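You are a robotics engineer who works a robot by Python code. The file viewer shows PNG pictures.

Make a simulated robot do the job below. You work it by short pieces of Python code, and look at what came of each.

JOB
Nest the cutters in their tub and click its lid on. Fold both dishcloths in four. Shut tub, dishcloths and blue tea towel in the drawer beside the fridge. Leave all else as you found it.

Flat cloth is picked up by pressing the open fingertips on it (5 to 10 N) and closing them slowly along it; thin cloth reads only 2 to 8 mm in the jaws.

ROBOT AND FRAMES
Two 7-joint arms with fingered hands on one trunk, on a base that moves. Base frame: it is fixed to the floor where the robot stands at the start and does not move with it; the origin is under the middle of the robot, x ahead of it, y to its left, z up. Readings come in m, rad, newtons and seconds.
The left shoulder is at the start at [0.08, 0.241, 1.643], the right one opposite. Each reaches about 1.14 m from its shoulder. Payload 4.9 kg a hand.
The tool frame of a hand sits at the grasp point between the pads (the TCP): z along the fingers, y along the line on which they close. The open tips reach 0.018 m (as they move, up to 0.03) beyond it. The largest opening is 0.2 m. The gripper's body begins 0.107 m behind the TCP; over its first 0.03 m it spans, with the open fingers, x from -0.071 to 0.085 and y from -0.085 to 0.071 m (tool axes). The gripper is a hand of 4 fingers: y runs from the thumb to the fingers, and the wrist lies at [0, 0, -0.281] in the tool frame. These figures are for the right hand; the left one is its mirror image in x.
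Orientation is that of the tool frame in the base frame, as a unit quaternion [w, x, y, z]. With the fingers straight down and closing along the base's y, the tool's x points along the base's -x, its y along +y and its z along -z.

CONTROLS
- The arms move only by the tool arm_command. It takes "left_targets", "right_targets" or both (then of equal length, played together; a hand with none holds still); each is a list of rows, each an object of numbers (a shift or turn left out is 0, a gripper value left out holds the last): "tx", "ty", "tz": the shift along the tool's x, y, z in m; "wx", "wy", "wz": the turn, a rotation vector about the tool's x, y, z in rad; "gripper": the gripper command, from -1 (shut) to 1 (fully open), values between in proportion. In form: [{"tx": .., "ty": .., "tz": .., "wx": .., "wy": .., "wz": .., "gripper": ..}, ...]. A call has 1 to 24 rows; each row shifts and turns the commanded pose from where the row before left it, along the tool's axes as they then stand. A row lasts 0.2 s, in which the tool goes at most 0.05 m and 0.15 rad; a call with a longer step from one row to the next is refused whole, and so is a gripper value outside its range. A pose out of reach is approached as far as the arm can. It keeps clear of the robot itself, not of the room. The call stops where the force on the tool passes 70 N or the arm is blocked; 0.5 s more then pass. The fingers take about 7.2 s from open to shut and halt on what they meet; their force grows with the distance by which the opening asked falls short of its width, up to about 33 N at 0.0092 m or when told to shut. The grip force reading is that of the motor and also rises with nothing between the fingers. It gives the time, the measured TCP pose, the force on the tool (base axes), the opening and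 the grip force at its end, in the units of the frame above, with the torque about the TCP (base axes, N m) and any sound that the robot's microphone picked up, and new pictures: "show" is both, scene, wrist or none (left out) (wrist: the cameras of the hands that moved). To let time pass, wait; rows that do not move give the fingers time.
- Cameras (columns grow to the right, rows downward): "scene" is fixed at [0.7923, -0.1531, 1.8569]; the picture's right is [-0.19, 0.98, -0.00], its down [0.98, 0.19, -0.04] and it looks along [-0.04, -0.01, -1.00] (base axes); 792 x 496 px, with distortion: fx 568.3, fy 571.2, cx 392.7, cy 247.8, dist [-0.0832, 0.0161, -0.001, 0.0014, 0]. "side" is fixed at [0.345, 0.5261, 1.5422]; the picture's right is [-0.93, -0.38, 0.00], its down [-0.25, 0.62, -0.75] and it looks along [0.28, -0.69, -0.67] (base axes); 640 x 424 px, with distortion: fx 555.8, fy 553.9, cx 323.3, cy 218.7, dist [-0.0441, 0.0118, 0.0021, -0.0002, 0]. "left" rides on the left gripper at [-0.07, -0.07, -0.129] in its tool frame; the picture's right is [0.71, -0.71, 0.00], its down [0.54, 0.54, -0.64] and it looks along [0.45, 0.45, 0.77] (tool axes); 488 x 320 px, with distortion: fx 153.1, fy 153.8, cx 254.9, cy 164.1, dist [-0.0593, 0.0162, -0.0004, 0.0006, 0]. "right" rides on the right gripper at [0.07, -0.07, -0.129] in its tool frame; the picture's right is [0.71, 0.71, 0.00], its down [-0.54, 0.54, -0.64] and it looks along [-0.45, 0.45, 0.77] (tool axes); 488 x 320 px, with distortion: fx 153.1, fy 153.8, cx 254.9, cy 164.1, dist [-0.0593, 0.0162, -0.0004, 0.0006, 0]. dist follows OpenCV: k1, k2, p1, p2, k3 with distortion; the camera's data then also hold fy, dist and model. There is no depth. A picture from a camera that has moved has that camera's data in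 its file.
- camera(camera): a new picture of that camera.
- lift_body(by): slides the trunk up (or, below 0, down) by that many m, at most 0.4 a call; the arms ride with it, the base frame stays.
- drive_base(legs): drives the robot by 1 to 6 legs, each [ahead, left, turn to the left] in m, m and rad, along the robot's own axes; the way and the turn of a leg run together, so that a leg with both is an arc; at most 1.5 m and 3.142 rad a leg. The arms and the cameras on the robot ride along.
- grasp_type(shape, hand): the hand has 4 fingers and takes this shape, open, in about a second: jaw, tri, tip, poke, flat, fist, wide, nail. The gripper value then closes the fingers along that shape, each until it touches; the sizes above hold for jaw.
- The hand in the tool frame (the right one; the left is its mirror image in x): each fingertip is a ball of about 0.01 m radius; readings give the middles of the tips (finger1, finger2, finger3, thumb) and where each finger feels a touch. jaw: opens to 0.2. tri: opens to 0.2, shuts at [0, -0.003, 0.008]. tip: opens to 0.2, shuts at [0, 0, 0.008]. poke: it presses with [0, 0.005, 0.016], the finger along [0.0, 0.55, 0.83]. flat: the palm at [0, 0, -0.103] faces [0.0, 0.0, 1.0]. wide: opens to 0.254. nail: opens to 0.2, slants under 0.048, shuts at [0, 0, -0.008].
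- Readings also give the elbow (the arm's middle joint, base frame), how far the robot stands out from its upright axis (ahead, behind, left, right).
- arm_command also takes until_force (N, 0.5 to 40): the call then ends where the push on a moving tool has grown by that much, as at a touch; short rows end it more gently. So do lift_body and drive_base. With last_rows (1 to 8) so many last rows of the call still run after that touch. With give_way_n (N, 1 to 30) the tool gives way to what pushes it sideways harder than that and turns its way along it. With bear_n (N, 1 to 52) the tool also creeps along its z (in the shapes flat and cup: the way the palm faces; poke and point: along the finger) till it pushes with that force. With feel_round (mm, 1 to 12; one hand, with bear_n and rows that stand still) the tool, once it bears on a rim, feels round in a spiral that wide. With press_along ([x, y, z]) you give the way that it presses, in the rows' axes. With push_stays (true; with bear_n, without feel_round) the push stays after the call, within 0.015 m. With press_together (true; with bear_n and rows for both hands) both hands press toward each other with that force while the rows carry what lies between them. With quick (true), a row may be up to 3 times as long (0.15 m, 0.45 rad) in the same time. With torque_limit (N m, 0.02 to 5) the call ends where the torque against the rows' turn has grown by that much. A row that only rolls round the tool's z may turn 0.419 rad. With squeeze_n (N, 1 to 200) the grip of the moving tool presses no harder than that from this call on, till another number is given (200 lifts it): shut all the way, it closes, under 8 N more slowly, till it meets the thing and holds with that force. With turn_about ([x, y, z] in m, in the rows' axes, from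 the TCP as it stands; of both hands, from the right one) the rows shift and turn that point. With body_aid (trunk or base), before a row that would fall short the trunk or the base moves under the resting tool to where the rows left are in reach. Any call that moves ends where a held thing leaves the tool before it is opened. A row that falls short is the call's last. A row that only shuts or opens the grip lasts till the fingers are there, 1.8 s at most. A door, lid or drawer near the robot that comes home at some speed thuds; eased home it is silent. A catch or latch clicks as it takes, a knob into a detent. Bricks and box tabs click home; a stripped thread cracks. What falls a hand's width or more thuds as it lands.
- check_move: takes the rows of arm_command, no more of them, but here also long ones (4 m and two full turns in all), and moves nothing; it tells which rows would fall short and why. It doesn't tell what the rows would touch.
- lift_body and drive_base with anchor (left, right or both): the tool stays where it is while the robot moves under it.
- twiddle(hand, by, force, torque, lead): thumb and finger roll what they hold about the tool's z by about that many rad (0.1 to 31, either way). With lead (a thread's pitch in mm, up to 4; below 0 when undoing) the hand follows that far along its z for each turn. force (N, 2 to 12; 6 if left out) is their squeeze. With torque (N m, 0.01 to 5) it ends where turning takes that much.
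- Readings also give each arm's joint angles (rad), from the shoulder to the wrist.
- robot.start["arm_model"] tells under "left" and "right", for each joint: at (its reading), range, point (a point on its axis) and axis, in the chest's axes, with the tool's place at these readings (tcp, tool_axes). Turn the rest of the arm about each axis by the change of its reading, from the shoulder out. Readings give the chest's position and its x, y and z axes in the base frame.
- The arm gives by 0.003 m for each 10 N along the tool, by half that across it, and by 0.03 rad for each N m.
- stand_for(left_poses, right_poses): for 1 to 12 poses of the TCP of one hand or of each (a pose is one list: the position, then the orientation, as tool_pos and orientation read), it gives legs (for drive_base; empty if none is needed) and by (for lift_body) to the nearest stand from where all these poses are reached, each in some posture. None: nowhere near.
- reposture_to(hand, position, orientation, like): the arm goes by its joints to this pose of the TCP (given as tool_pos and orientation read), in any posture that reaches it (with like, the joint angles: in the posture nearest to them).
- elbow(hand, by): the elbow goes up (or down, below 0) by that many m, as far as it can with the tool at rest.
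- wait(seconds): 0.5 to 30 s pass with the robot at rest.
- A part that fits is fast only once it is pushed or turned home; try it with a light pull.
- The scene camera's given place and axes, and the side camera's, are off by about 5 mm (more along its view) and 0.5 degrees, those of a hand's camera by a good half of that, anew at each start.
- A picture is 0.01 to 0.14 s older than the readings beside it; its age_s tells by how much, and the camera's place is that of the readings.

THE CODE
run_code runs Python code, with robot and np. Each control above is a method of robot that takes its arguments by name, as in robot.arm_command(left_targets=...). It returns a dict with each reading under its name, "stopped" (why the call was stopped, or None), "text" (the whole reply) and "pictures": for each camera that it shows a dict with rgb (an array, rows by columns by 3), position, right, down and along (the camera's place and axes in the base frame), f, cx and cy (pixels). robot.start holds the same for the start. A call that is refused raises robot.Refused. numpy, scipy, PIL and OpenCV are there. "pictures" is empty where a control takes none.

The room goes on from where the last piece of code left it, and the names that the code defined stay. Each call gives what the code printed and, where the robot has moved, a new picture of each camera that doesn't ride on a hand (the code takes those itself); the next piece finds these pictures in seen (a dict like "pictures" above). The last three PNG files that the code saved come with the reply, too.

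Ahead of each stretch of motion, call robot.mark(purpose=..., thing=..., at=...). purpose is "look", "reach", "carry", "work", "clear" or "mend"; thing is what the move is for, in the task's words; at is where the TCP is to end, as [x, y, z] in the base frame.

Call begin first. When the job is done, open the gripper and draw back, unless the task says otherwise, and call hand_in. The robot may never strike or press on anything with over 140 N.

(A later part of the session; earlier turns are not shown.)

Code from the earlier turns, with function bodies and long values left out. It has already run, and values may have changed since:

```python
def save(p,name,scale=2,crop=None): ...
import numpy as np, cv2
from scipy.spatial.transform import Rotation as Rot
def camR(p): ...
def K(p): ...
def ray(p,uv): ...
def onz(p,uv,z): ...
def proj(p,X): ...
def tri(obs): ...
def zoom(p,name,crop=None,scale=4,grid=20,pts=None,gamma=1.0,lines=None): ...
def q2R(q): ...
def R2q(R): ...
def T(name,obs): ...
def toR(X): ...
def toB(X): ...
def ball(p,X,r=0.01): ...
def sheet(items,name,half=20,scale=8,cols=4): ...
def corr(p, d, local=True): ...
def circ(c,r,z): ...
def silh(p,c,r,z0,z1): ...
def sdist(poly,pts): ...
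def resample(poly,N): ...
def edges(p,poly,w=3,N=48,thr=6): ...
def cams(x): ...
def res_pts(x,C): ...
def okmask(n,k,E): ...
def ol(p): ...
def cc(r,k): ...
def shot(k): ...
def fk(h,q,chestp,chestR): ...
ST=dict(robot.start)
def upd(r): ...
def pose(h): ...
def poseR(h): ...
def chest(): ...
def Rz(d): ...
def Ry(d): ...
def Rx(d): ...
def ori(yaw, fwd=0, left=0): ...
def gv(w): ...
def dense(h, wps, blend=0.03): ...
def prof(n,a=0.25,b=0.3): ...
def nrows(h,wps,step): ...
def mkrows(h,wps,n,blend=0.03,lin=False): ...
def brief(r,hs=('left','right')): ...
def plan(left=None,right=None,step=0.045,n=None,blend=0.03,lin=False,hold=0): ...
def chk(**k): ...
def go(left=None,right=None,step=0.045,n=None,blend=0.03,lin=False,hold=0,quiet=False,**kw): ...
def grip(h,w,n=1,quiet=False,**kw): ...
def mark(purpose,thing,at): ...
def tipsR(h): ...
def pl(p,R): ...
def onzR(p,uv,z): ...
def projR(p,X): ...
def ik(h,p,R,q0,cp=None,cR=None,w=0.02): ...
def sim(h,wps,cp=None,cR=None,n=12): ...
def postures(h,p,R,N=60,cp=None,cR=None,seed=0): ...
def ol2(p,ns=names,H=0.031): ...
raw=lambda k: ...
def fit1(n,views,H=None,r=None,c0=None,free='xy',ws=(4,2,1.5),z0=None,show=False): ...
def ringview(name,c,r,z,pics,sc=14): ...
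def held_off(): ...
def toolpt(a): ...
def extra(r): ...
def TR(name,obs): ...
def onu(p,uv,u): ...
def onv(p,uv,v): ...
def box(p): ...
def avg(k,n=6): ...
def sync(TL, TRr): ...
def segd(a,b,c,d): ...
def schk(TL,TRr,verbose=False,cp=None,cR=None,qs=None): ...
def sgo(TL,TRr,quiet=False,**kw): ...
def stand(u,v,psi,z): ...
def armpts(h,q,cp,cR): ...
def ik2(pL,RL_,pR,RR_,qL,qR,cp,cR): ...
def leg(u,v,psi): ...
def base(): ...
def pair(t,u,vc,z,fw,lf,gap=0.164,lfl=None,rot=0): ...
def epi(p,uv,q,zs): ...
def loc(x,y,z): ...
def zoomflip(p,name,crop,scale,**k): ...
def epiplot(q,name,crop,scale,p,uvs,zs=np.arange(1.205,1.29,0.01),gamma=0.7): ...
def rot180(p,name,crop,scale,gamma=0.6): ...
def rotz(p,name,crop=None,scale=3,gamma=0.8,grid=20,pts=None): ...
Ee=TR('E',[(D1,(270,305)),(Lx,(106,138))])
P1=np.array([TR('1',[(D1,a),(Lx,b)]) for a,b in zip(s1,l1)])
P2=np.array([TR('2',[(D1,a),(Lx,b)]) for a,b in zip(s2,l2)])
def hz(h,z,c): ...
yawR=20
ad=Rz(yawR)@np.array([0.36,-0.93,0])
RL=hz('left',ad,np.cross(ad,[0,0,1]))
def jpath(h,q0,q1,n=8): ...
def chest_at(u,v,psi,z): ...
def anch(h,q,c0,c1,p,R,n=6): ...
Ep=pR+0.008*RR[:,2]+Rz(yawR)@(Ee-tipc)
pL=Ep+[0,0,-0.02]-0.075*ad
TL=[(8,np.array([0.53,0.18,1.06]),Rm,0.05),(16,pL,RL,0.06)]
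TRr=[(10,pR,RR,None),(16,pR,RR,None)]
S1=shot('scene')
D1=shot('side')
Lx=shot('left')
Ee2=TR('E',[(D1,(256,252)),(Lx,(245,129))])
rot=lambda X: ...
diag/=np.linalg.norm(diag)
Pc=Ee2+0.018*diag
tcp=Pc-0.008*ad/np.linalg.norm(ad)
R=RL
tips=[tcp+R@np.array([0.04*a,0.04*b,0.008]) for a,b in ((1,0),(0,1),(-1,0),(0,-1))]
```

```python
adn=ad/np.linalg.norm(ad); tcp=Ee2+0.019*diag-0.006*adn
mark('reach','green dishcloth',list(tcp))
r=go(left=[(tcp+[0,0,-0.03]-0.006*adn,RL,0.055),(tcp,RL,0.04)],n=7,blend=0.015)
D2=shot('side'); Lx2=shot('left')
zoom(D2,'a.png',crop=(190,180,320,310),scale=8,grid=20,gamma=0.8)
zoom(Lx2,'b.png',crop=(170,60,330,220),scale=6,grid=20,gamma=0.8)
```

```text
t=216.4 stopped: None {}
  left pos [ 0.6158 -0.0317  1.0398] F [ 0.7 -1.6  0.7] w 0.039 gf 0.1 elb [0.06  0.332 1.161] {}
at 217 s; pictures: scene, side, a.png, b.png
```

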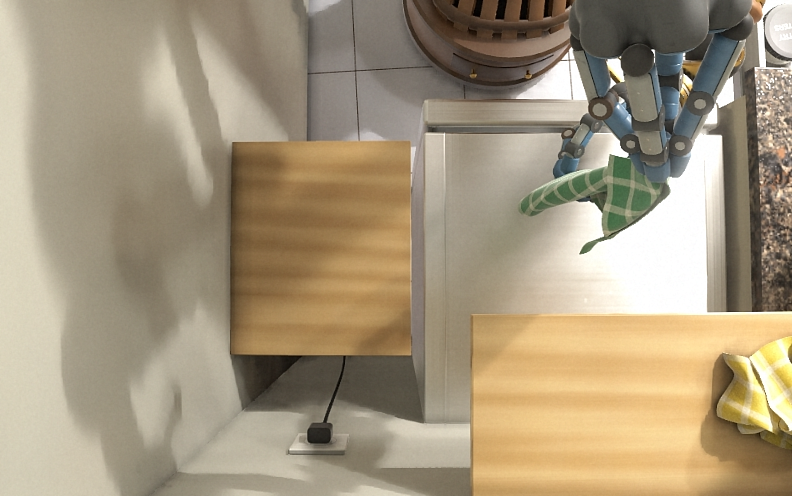

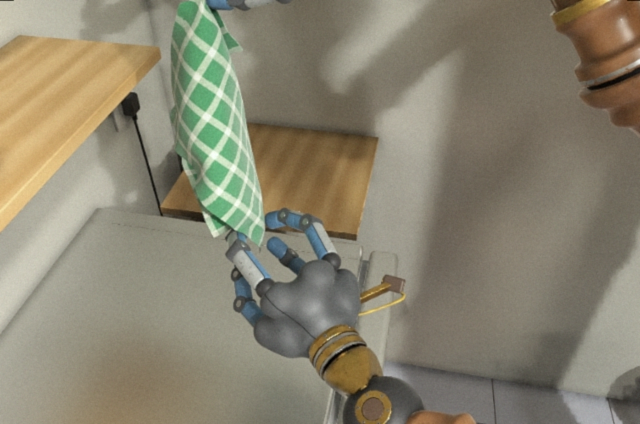

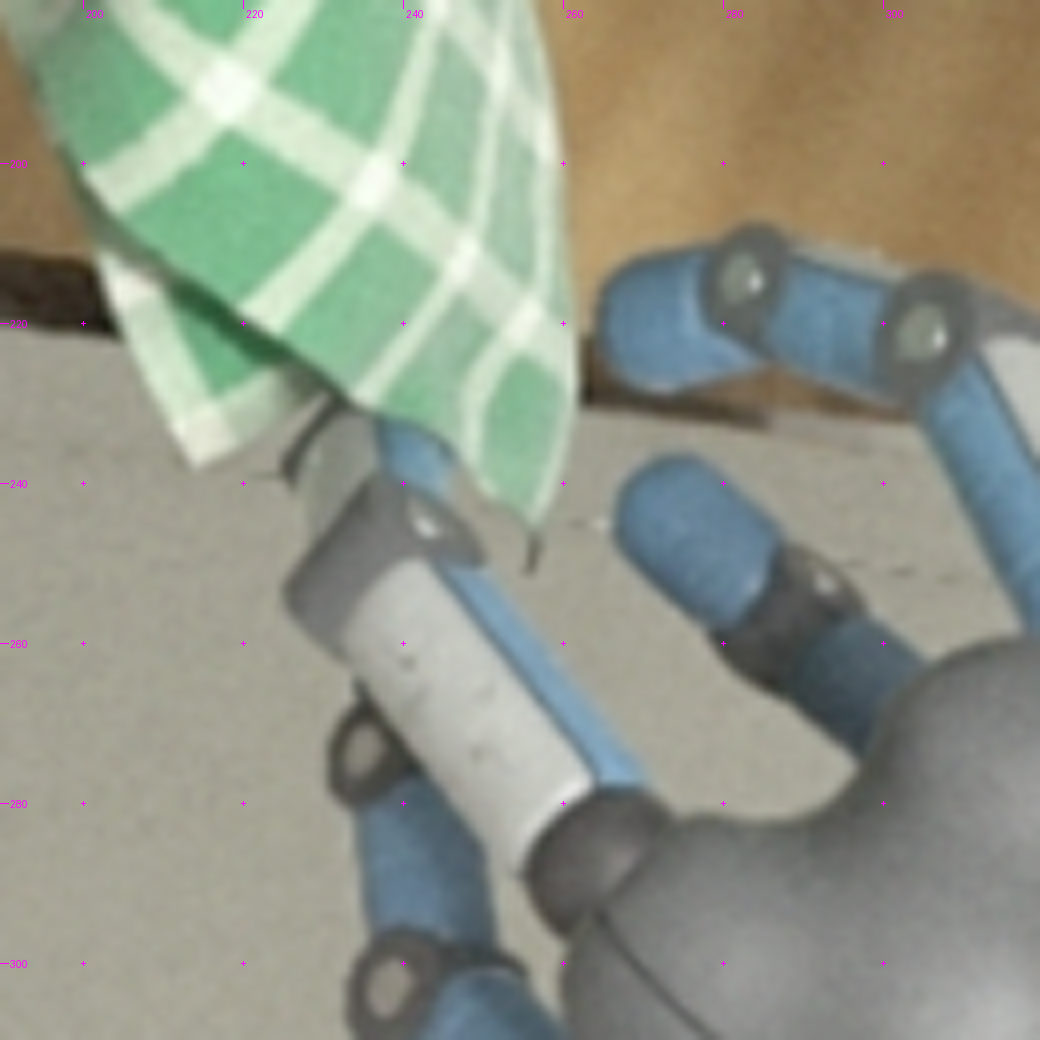

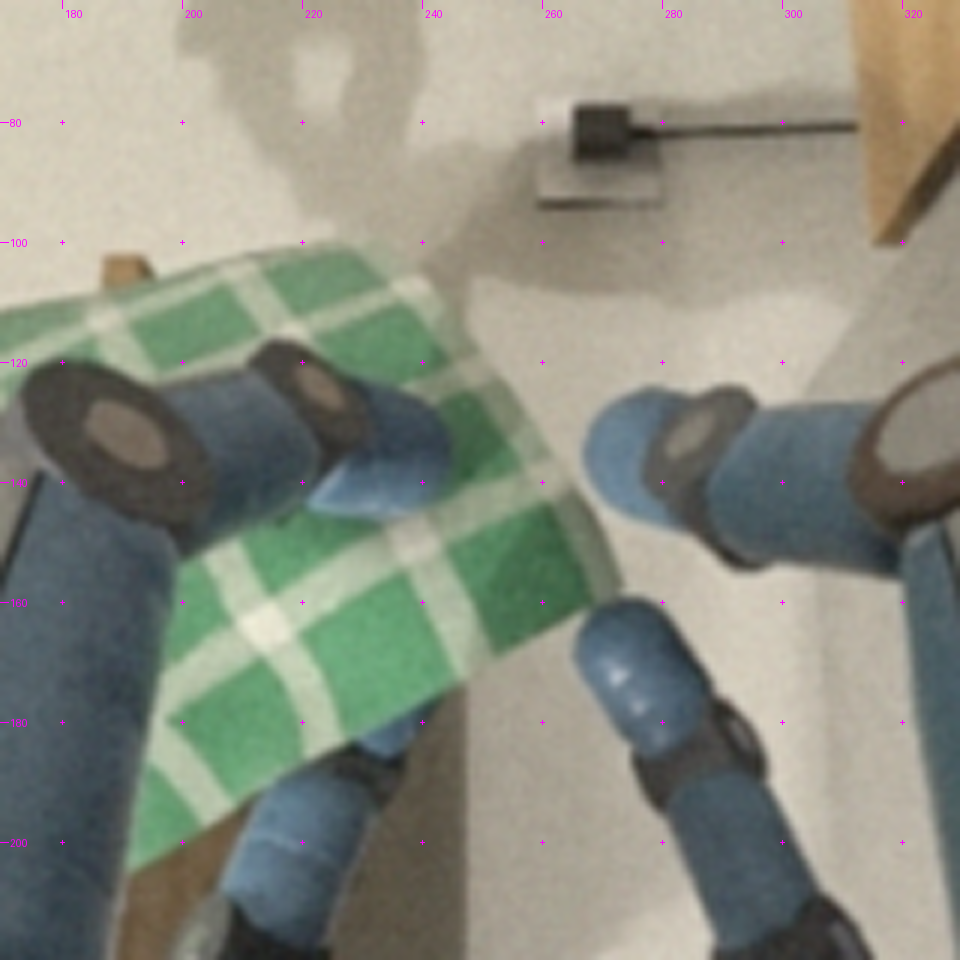

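```python
r=upd(robot.arm_command(left_targets=[dict(gripper=-1)],squeeze_n=20)); brief(r,['left'])
D2=shot('side'); Lx2=shot('left')
zoom(D2,'a.png',crop=(190,180,320,310),scale=8,grid=20,gamma=0.8)
zoom(Lx2,'b.png',crop=(170,60,330,220),scale=6,grid=20,gamma=0.8)
print(ST['left_joint angles'],ST['right_joint angles'])
```

```text
t=219.4 stopped: None {}
  left pos [ 0.6153 -0.0314  1.0396] F [ 1.4 -1.3 -0.7] w 0.0 gf 20.6 elb [0.059 0.331 1.161] {}
[0.822, 0.265, -1.297, 1.297, 2.225, -0.475, -1.229] [-0.883, 0.611, 0.89, 2.122, -0.065, -1.616, -1.314]
at 221 s; pictures: scene, side, a.png, b.png
```

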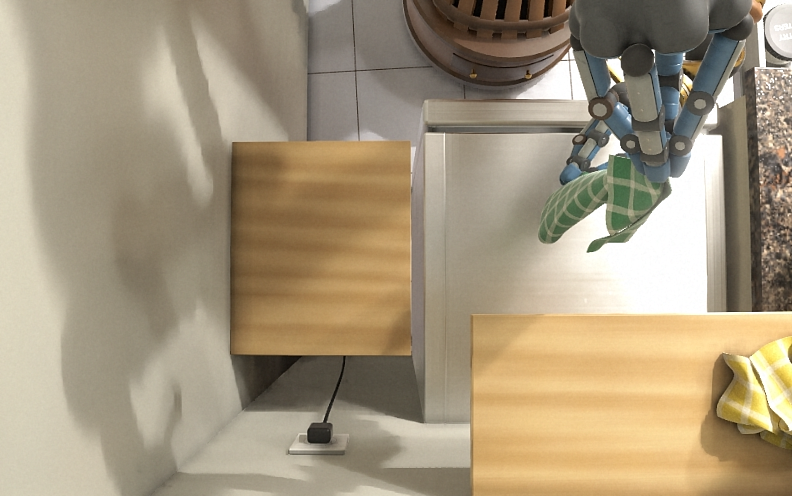

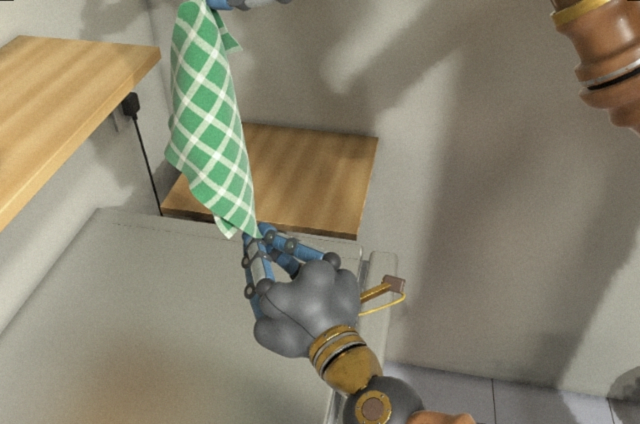

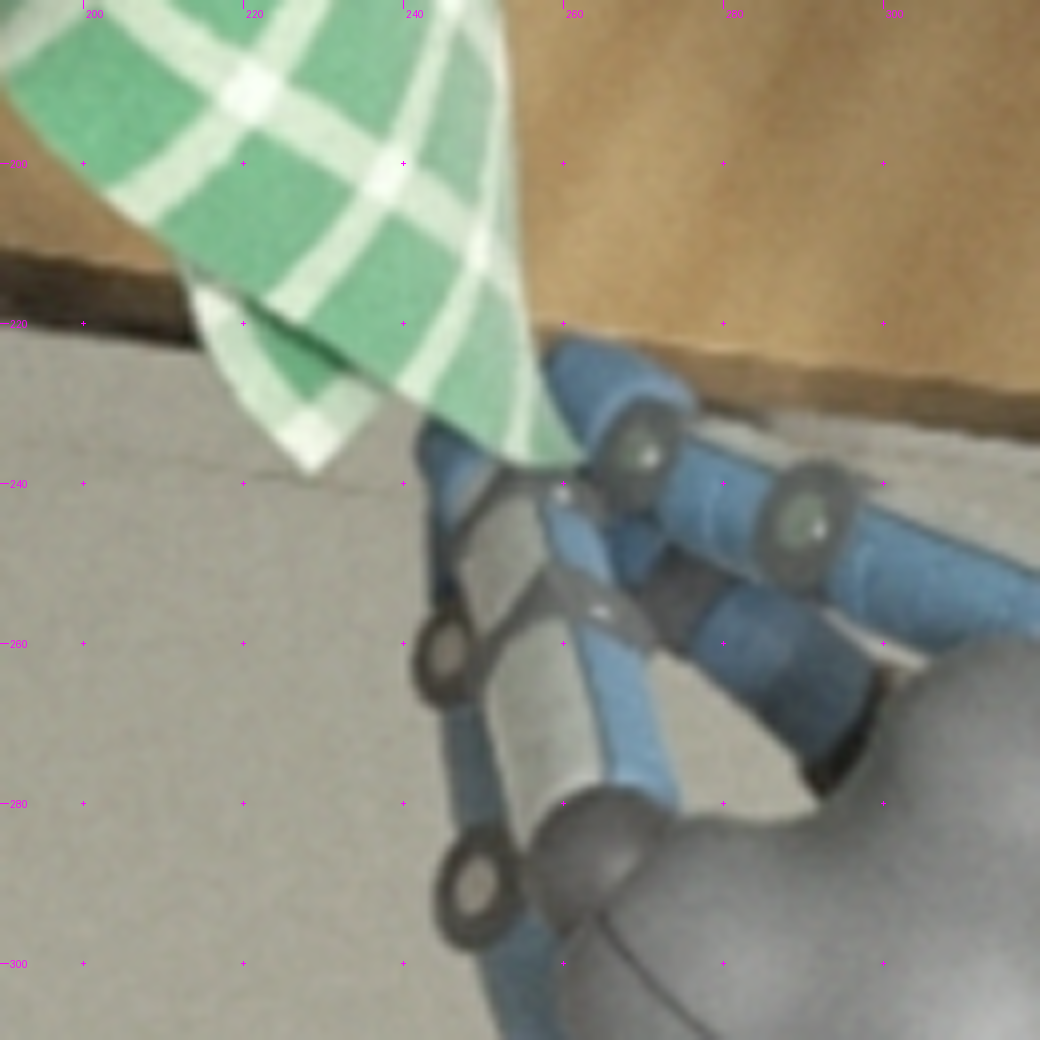

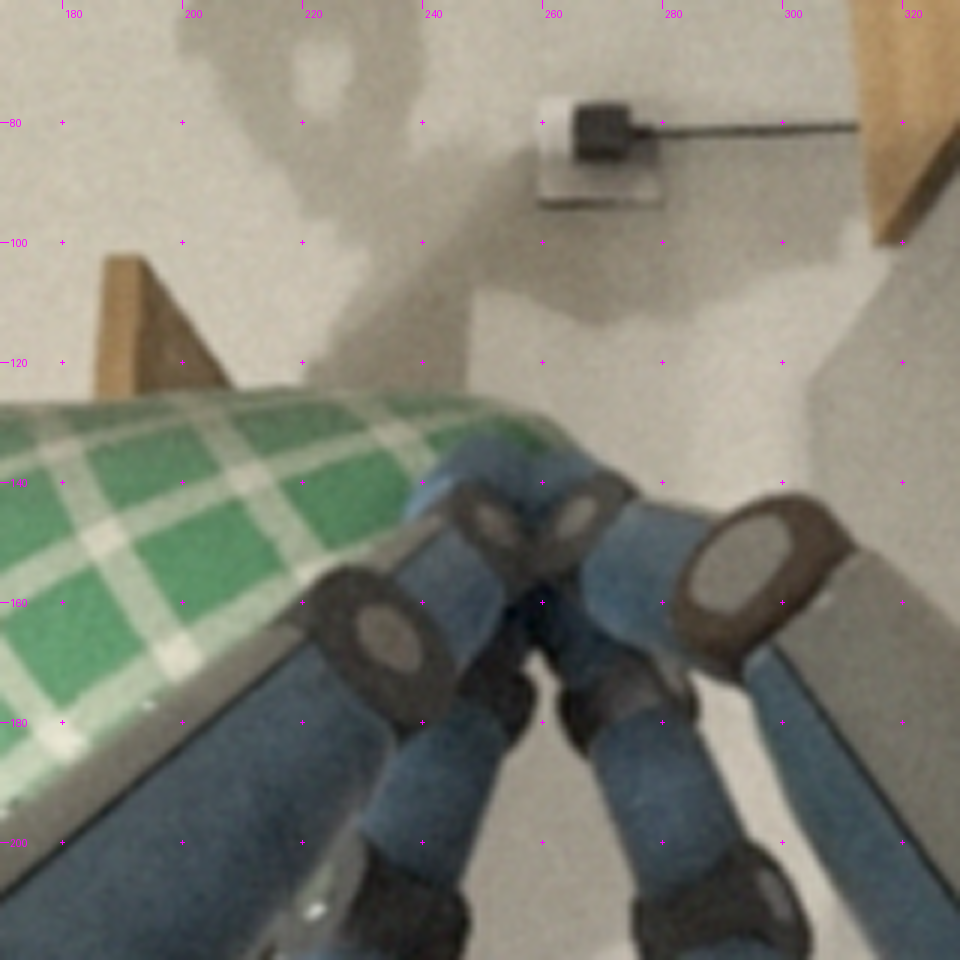

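```python
from scipy.spatial.transform import Slerp
def sl(R0,R1,s): return Slerp([0,1],Rot.from_matrix([R0,R1]))(s).as_matrix()
RL2=ori(-135,45); aR=np.array([0.70,0.71,-0.1]); RR2=hz('right',aR,np.cross([0,0,1],aR))
l0,RL0=poseR('left'); r0,RR0=poseR('right')
TL=[(6,np.array([0.625,0.055,1.10]),sl(RL0,RL2,.35),None),(12,np.array([0.635,0.085,1.22]),sl(RL0,RL2,.7),None),(18,np.array([0.64,0.06,1.34]),RL2,None)]
TRr=[(6,np.array([0.645,-0.125,1.32]),sl(RR0,RR2,.33),None),(12,np.array([0.64,-0.175,1.22]),sl(RR0,RR2,.66),None),(18,np.array([0.63,-0.13,1.11]),RR2,None)]
q=schk(TL,TRr,verbose=2)
o=sync(TL,TRr); print([round(float(np.linalg.norm(a[0]-b[0])),3) for a,b in zip(o['left'][1],o['right'][1])])
```

```text
left 18 max step 0.027 0.12
right 18 max step 0.026 0.114
min hand gap 0.308
['every row is in reach']
2  [ 0.62 -0.01  1.05] [ 1.   0.4 -1.5  1.4  2.1 -0.4 -1.1] 0.00 el [0.07 0.37 1.17] | [ 0.64 -0.07  1.35] [-0.9  0.6  0.9  2.1  0.  -1.6 -1.3] 0.00 el [ 0.15 -0.02  1.24] | 0.35
4  [0.62 0.03 1.07] [ 1.1  0.5 -1.7  1.6  1.4 -0.3 -0.4] 0.00 el [0.08 0.43 1.19] | [ 0.64 -0.1   1.34] [-0.8  0.6  1.1  2.1  0.1 -1.7 -1.2] 0.00 el [ 0.16 -0.03  1.25] | 0.37
6  [0.62 0.06 1.1 ] [ 1.1  0.4 -1.5  1.7  0.9 -0.6 -0.1] 0.00 el [0.06 0.42 1.18] | [ 0.64 -0.12  1.32] [-0.8  0.7  1.2  2.   0.3 -1.7 -1.2] 0.00 el [ 0.17 -0.03  1.25] | 0.36
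8  [0.63 0.07 1.13] [ 1.   0.5 -1.5  1.8  0.6 -0.8  0.1] 0.00 el [0.08 0.42 1.19] | [ 0.64 -0.15  1.29] [-0.8  0.7  1.3  2.   0.4 -1.7 -1.1] 0.00 el [ 0.18 -0.04  1.25] | 0.35
10  [0.63 0.08 1.18] [ 0.9  0.6 -1.4  1.9  0.5 -1.   0.2] 0.00 el [0.12 0.44 1.21] | [ 0.64 -0.17  1.26] [-0.8  0.7  1.4  1.9  0.5 -1.8 -1.1] 0.00 el [ 0.18 -0.04  1.25] | 0.36
12  [0.64 0.08 1.22] [ 0.8  0.7 -1.4  2.   0.4 -1.2  0.2] 0.00 el [0.17 0.45 1.24] | [ 0.64 -0.18  1.22] [-0.8  0.7  1.5  1.8  0.6 -1.7 -1.1] 0.00 el [ 0.18 -0.05  1.25] | 0.37
14  [0.64 0.08 1.27] [ 0.7  0.8 -1.3  2.   0.4 -1.4  0.3] 0.00 el [0.23 0.45 1.29] | [ 0.64 -0.16  1.18] [-0.8  0.7  1.6  1.7  0.6 -1.7 -1. ] 0.00 el [ 0.17 -0.04  1.25] | 0.37
16  [0.64 0.07 1.32] [ 0.5  1.  -1.3  2.   0.4 -1.6  0.3] 0.00 el [0.29 0.43 1.35] | [ 0.63 -0.14  1.13] [-0.8  0.7  1.8  1.6  0.7 -1.7 -1. ] 0.00 el [ 0.17 -0.03  1.25] | 0.38
18  [0.64 0.06 1.34] [ 0.5  1.  -1.3  2.   0.4 -1.7  0.3] 0.00 el [0.31 0.42 1.37] | [ 0.63 -0.13  1.11] [-0.8  0.7  1.8  1.5  0.7 -1.7 -1. ] 0.00 el [ 0.17 -0.03  1.25] | 0.39
[0.318, 0.311, 0.302, 0.295, 0.29, 0.285, 0.277, 0.269, 0.263, 0.26, 0.259, 0.26, 0.258, 0.259, 0.267, 0.28, 0.293, 0.298]
at 221 s; pictures: scene, side
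```

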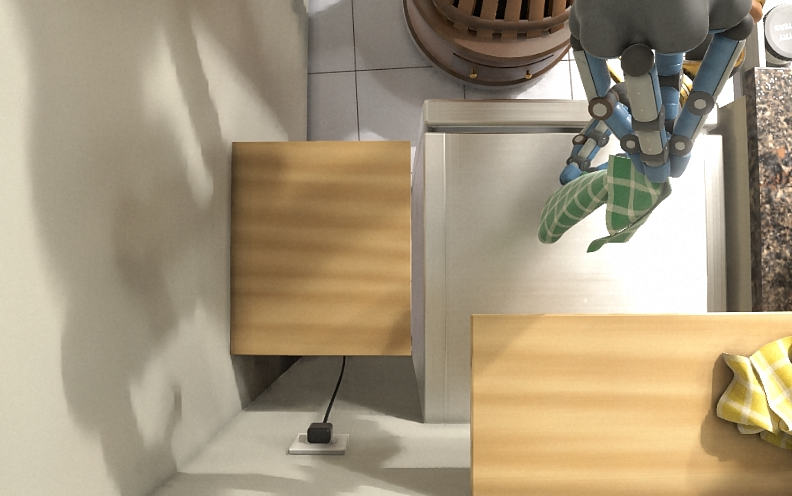

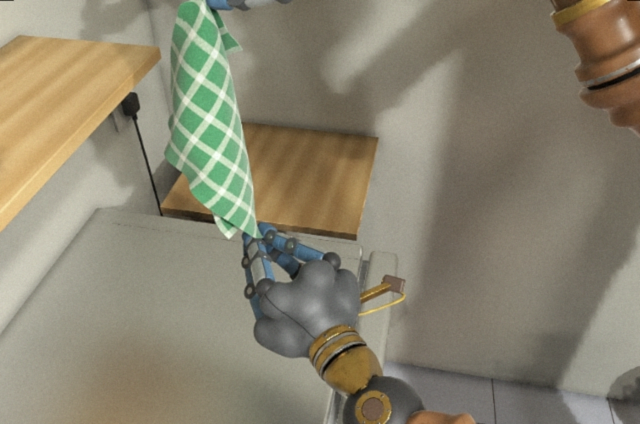

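```python
mark('work','green dishcloth',[0.64,0.06,1.34])
r=sgo(TL,TRr); print(ST['left_joint angles'],ST['right_joint angles'])
```

```text
t=225.3 stopped: None {}
  left pos [0.6407 0.0604 1.3406] F [ 0.1 -0.2  0.8] w 0.0 gf 20.2 elb [0.31  0.425 1.387] {}
  right pos [ 0.6288 -0.1298  1.1101] F [-0.3 -1.2  1.1] w 0.0 gf 20.3 elb [ 0.161 -0.029  1.247] {}
[0.515, 1.073, -1.306, 2.0, 0.419, -1.709, 0.33] [-0.848, 0.719, 1.827, 1.553, 0.744, -1.682, -0.979]
at 226 s; pictures: scene, side
```

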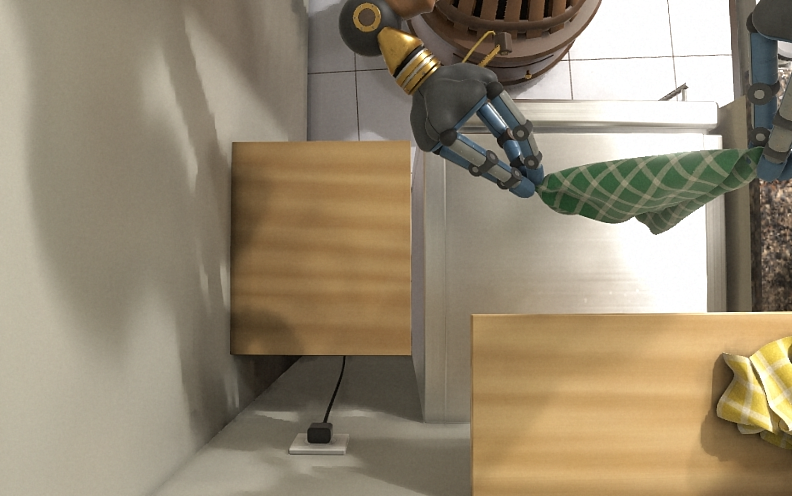

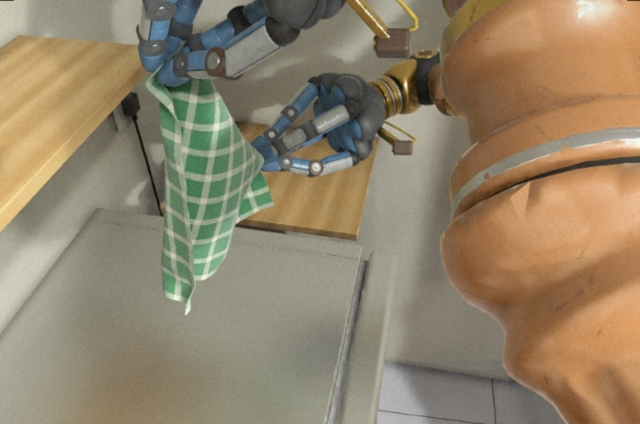

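```python
mark('clear','green dishcloth',[0.63,-0.13,1.11])
r=grip('right',0.05)
r=upd(robot.wait(seconds=2.0))
```

```text
t=227.6 stopped: None {}
  right pos [ 0.6288 -0.1298  1.1101] F [-0.3 -1.2  1.1] w 0.049 gf 0.1 elb [ 0.161 -0.029  1.247] {}
at 230 s; pictures: scene, side
```

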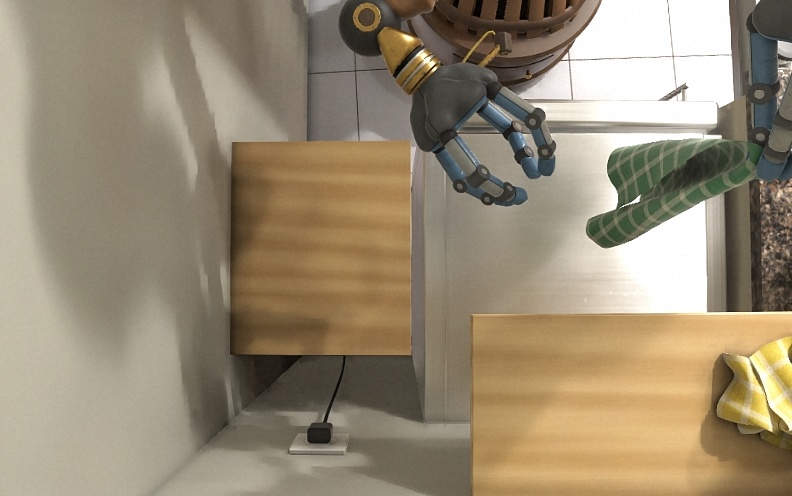

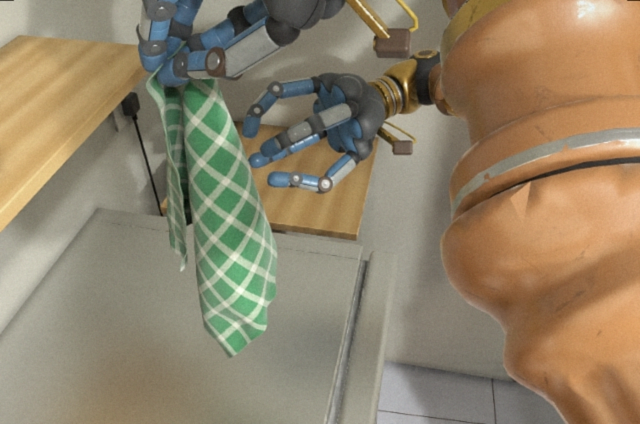

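```python
S1=shot('scene'); D1=shot('side'); Rx1=shot('right')
zoom(S1,'a.png',crop=(500,90,792,270),scale=5,grid=20,gamma=0.7)
zoom(D1,'b.png',crop=(110,50,340,380),scale=4,grid=20,gamma=0.8)
zoom(Rx1,'c.png',scale=3,grid=40,gamma=0.8)
```

```text
at 234 s; pictures: a.png, b.png, c.png
```

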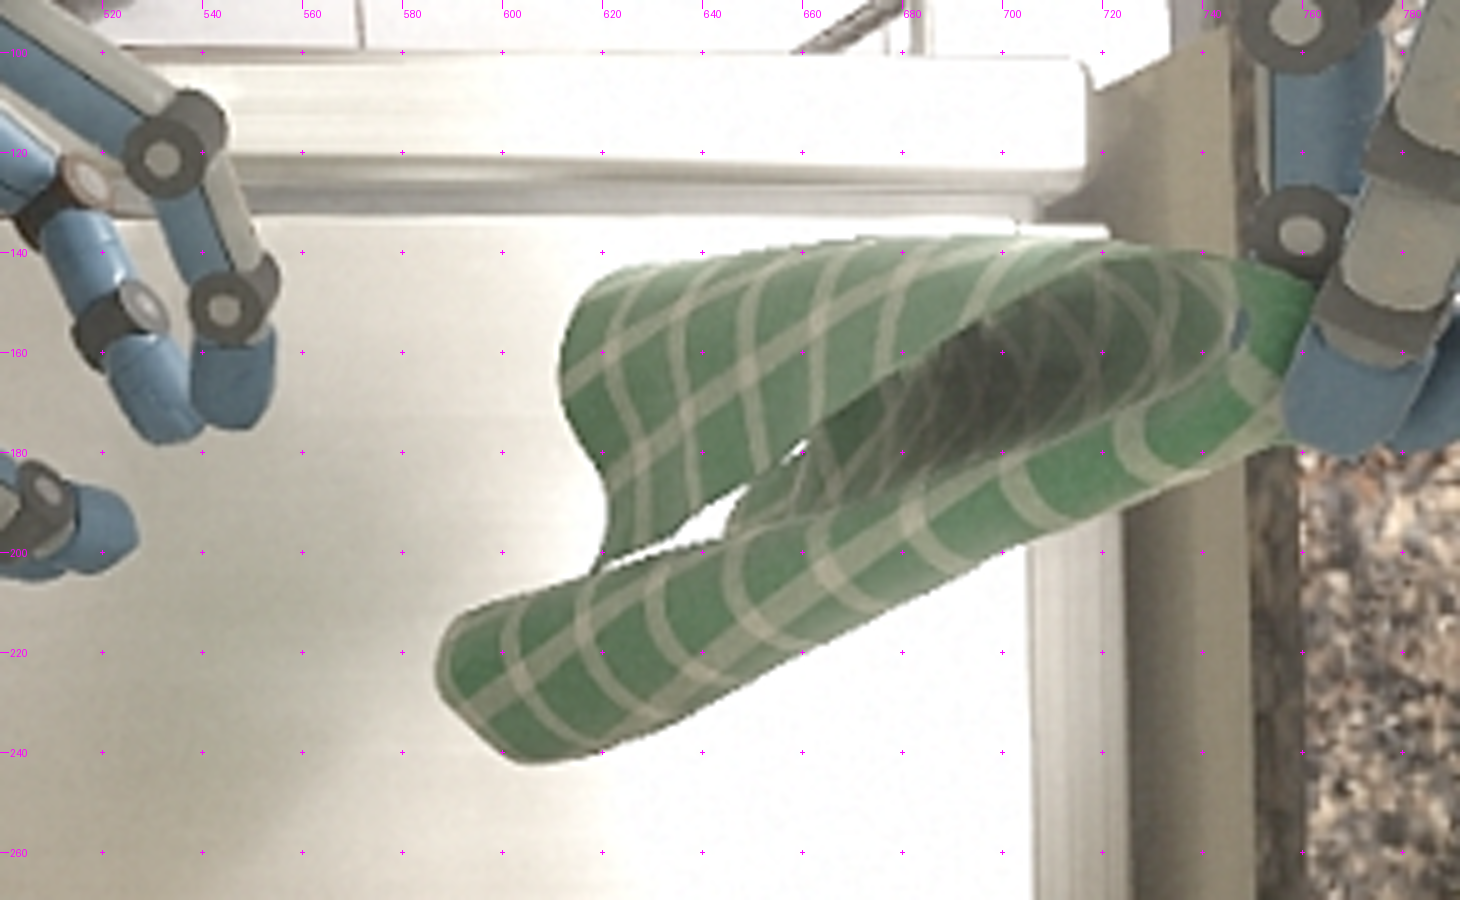

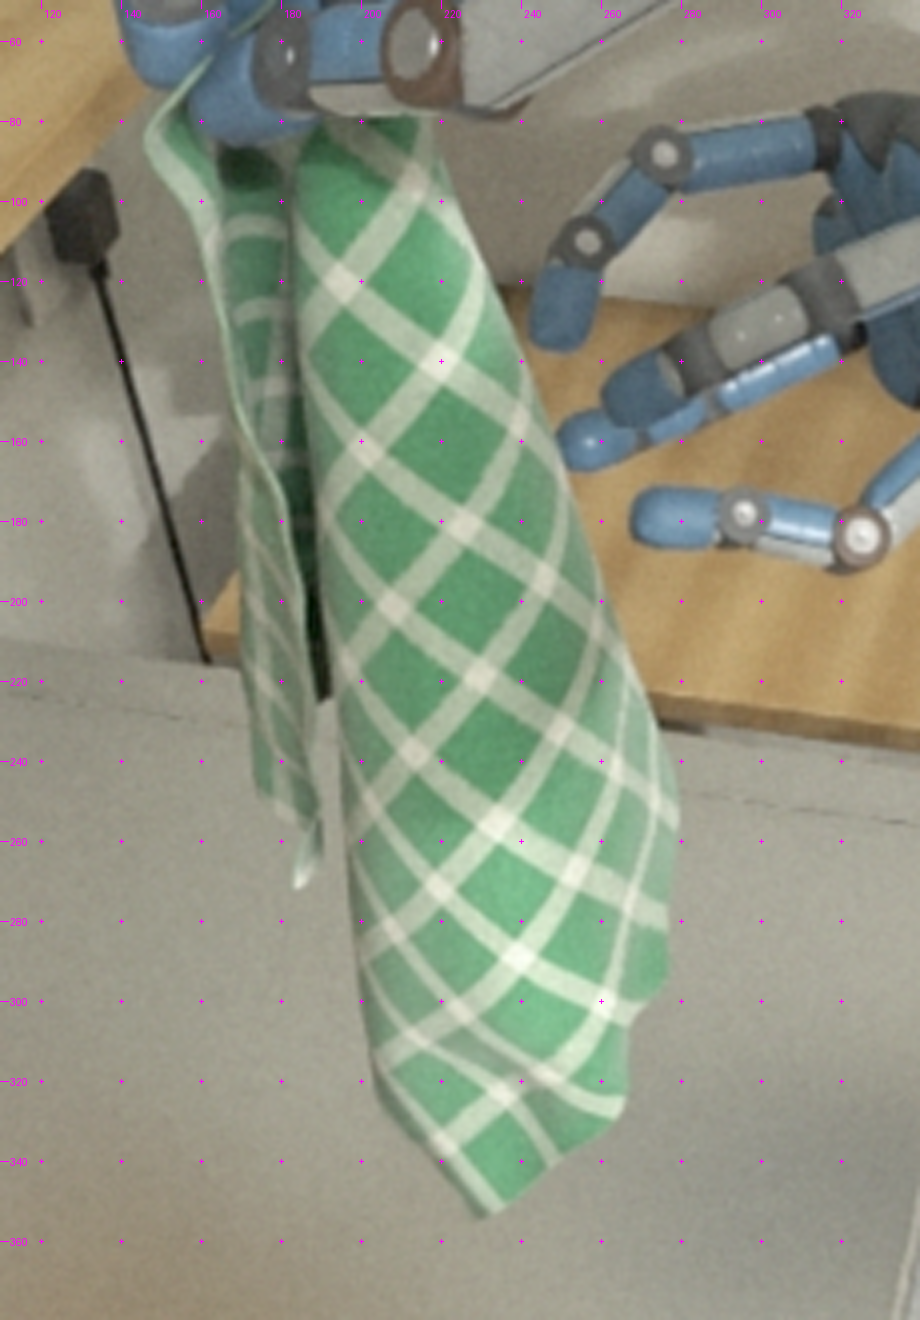

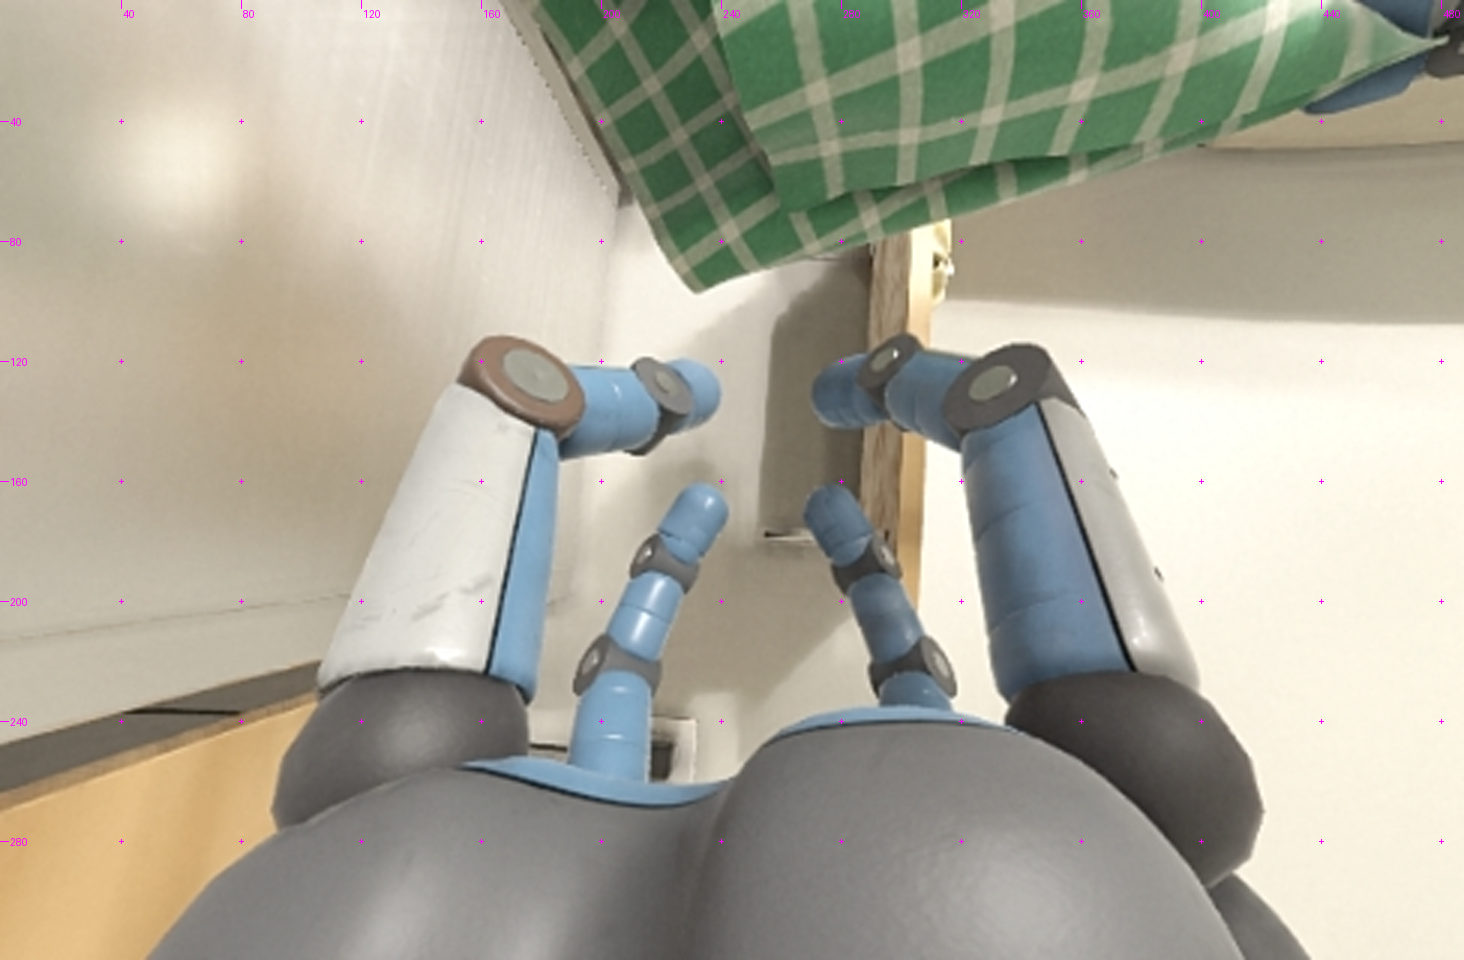

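```python
S1=shot('scene'); D1=shot('side'); Rx1=shot('right'); Lx=shot('left')
zoom(S1,'a.png',crop=(575,130,695,250),scale=10,grid=10,gamma=0.7)
zoom(Rx1,'b.png',crop=(160,0,340,110),scale=8,grid=10,gamma=0.7)
zoom(Lx,'c.png',scale=3,grid=40,gamma=0.8)
Bb=TR('B',[(S1,(618,204)),(Rx1,(261,70))])
TR('lobe2 bottom',[(S1,(600,238)),(Rx1,(232,97))])
```

```text
B [ 0.6635 -0.0021  1.1073] [array([-0.8,  0.6]), array([ 0.4, -1. ])]
lobe2 bottom [ 0.7076 -0.014   1.0593] [array([-3.6,  1.5]), array([ 1. , -3.2])]
at 236 s; pictures: a.png, b.png, c.png
```

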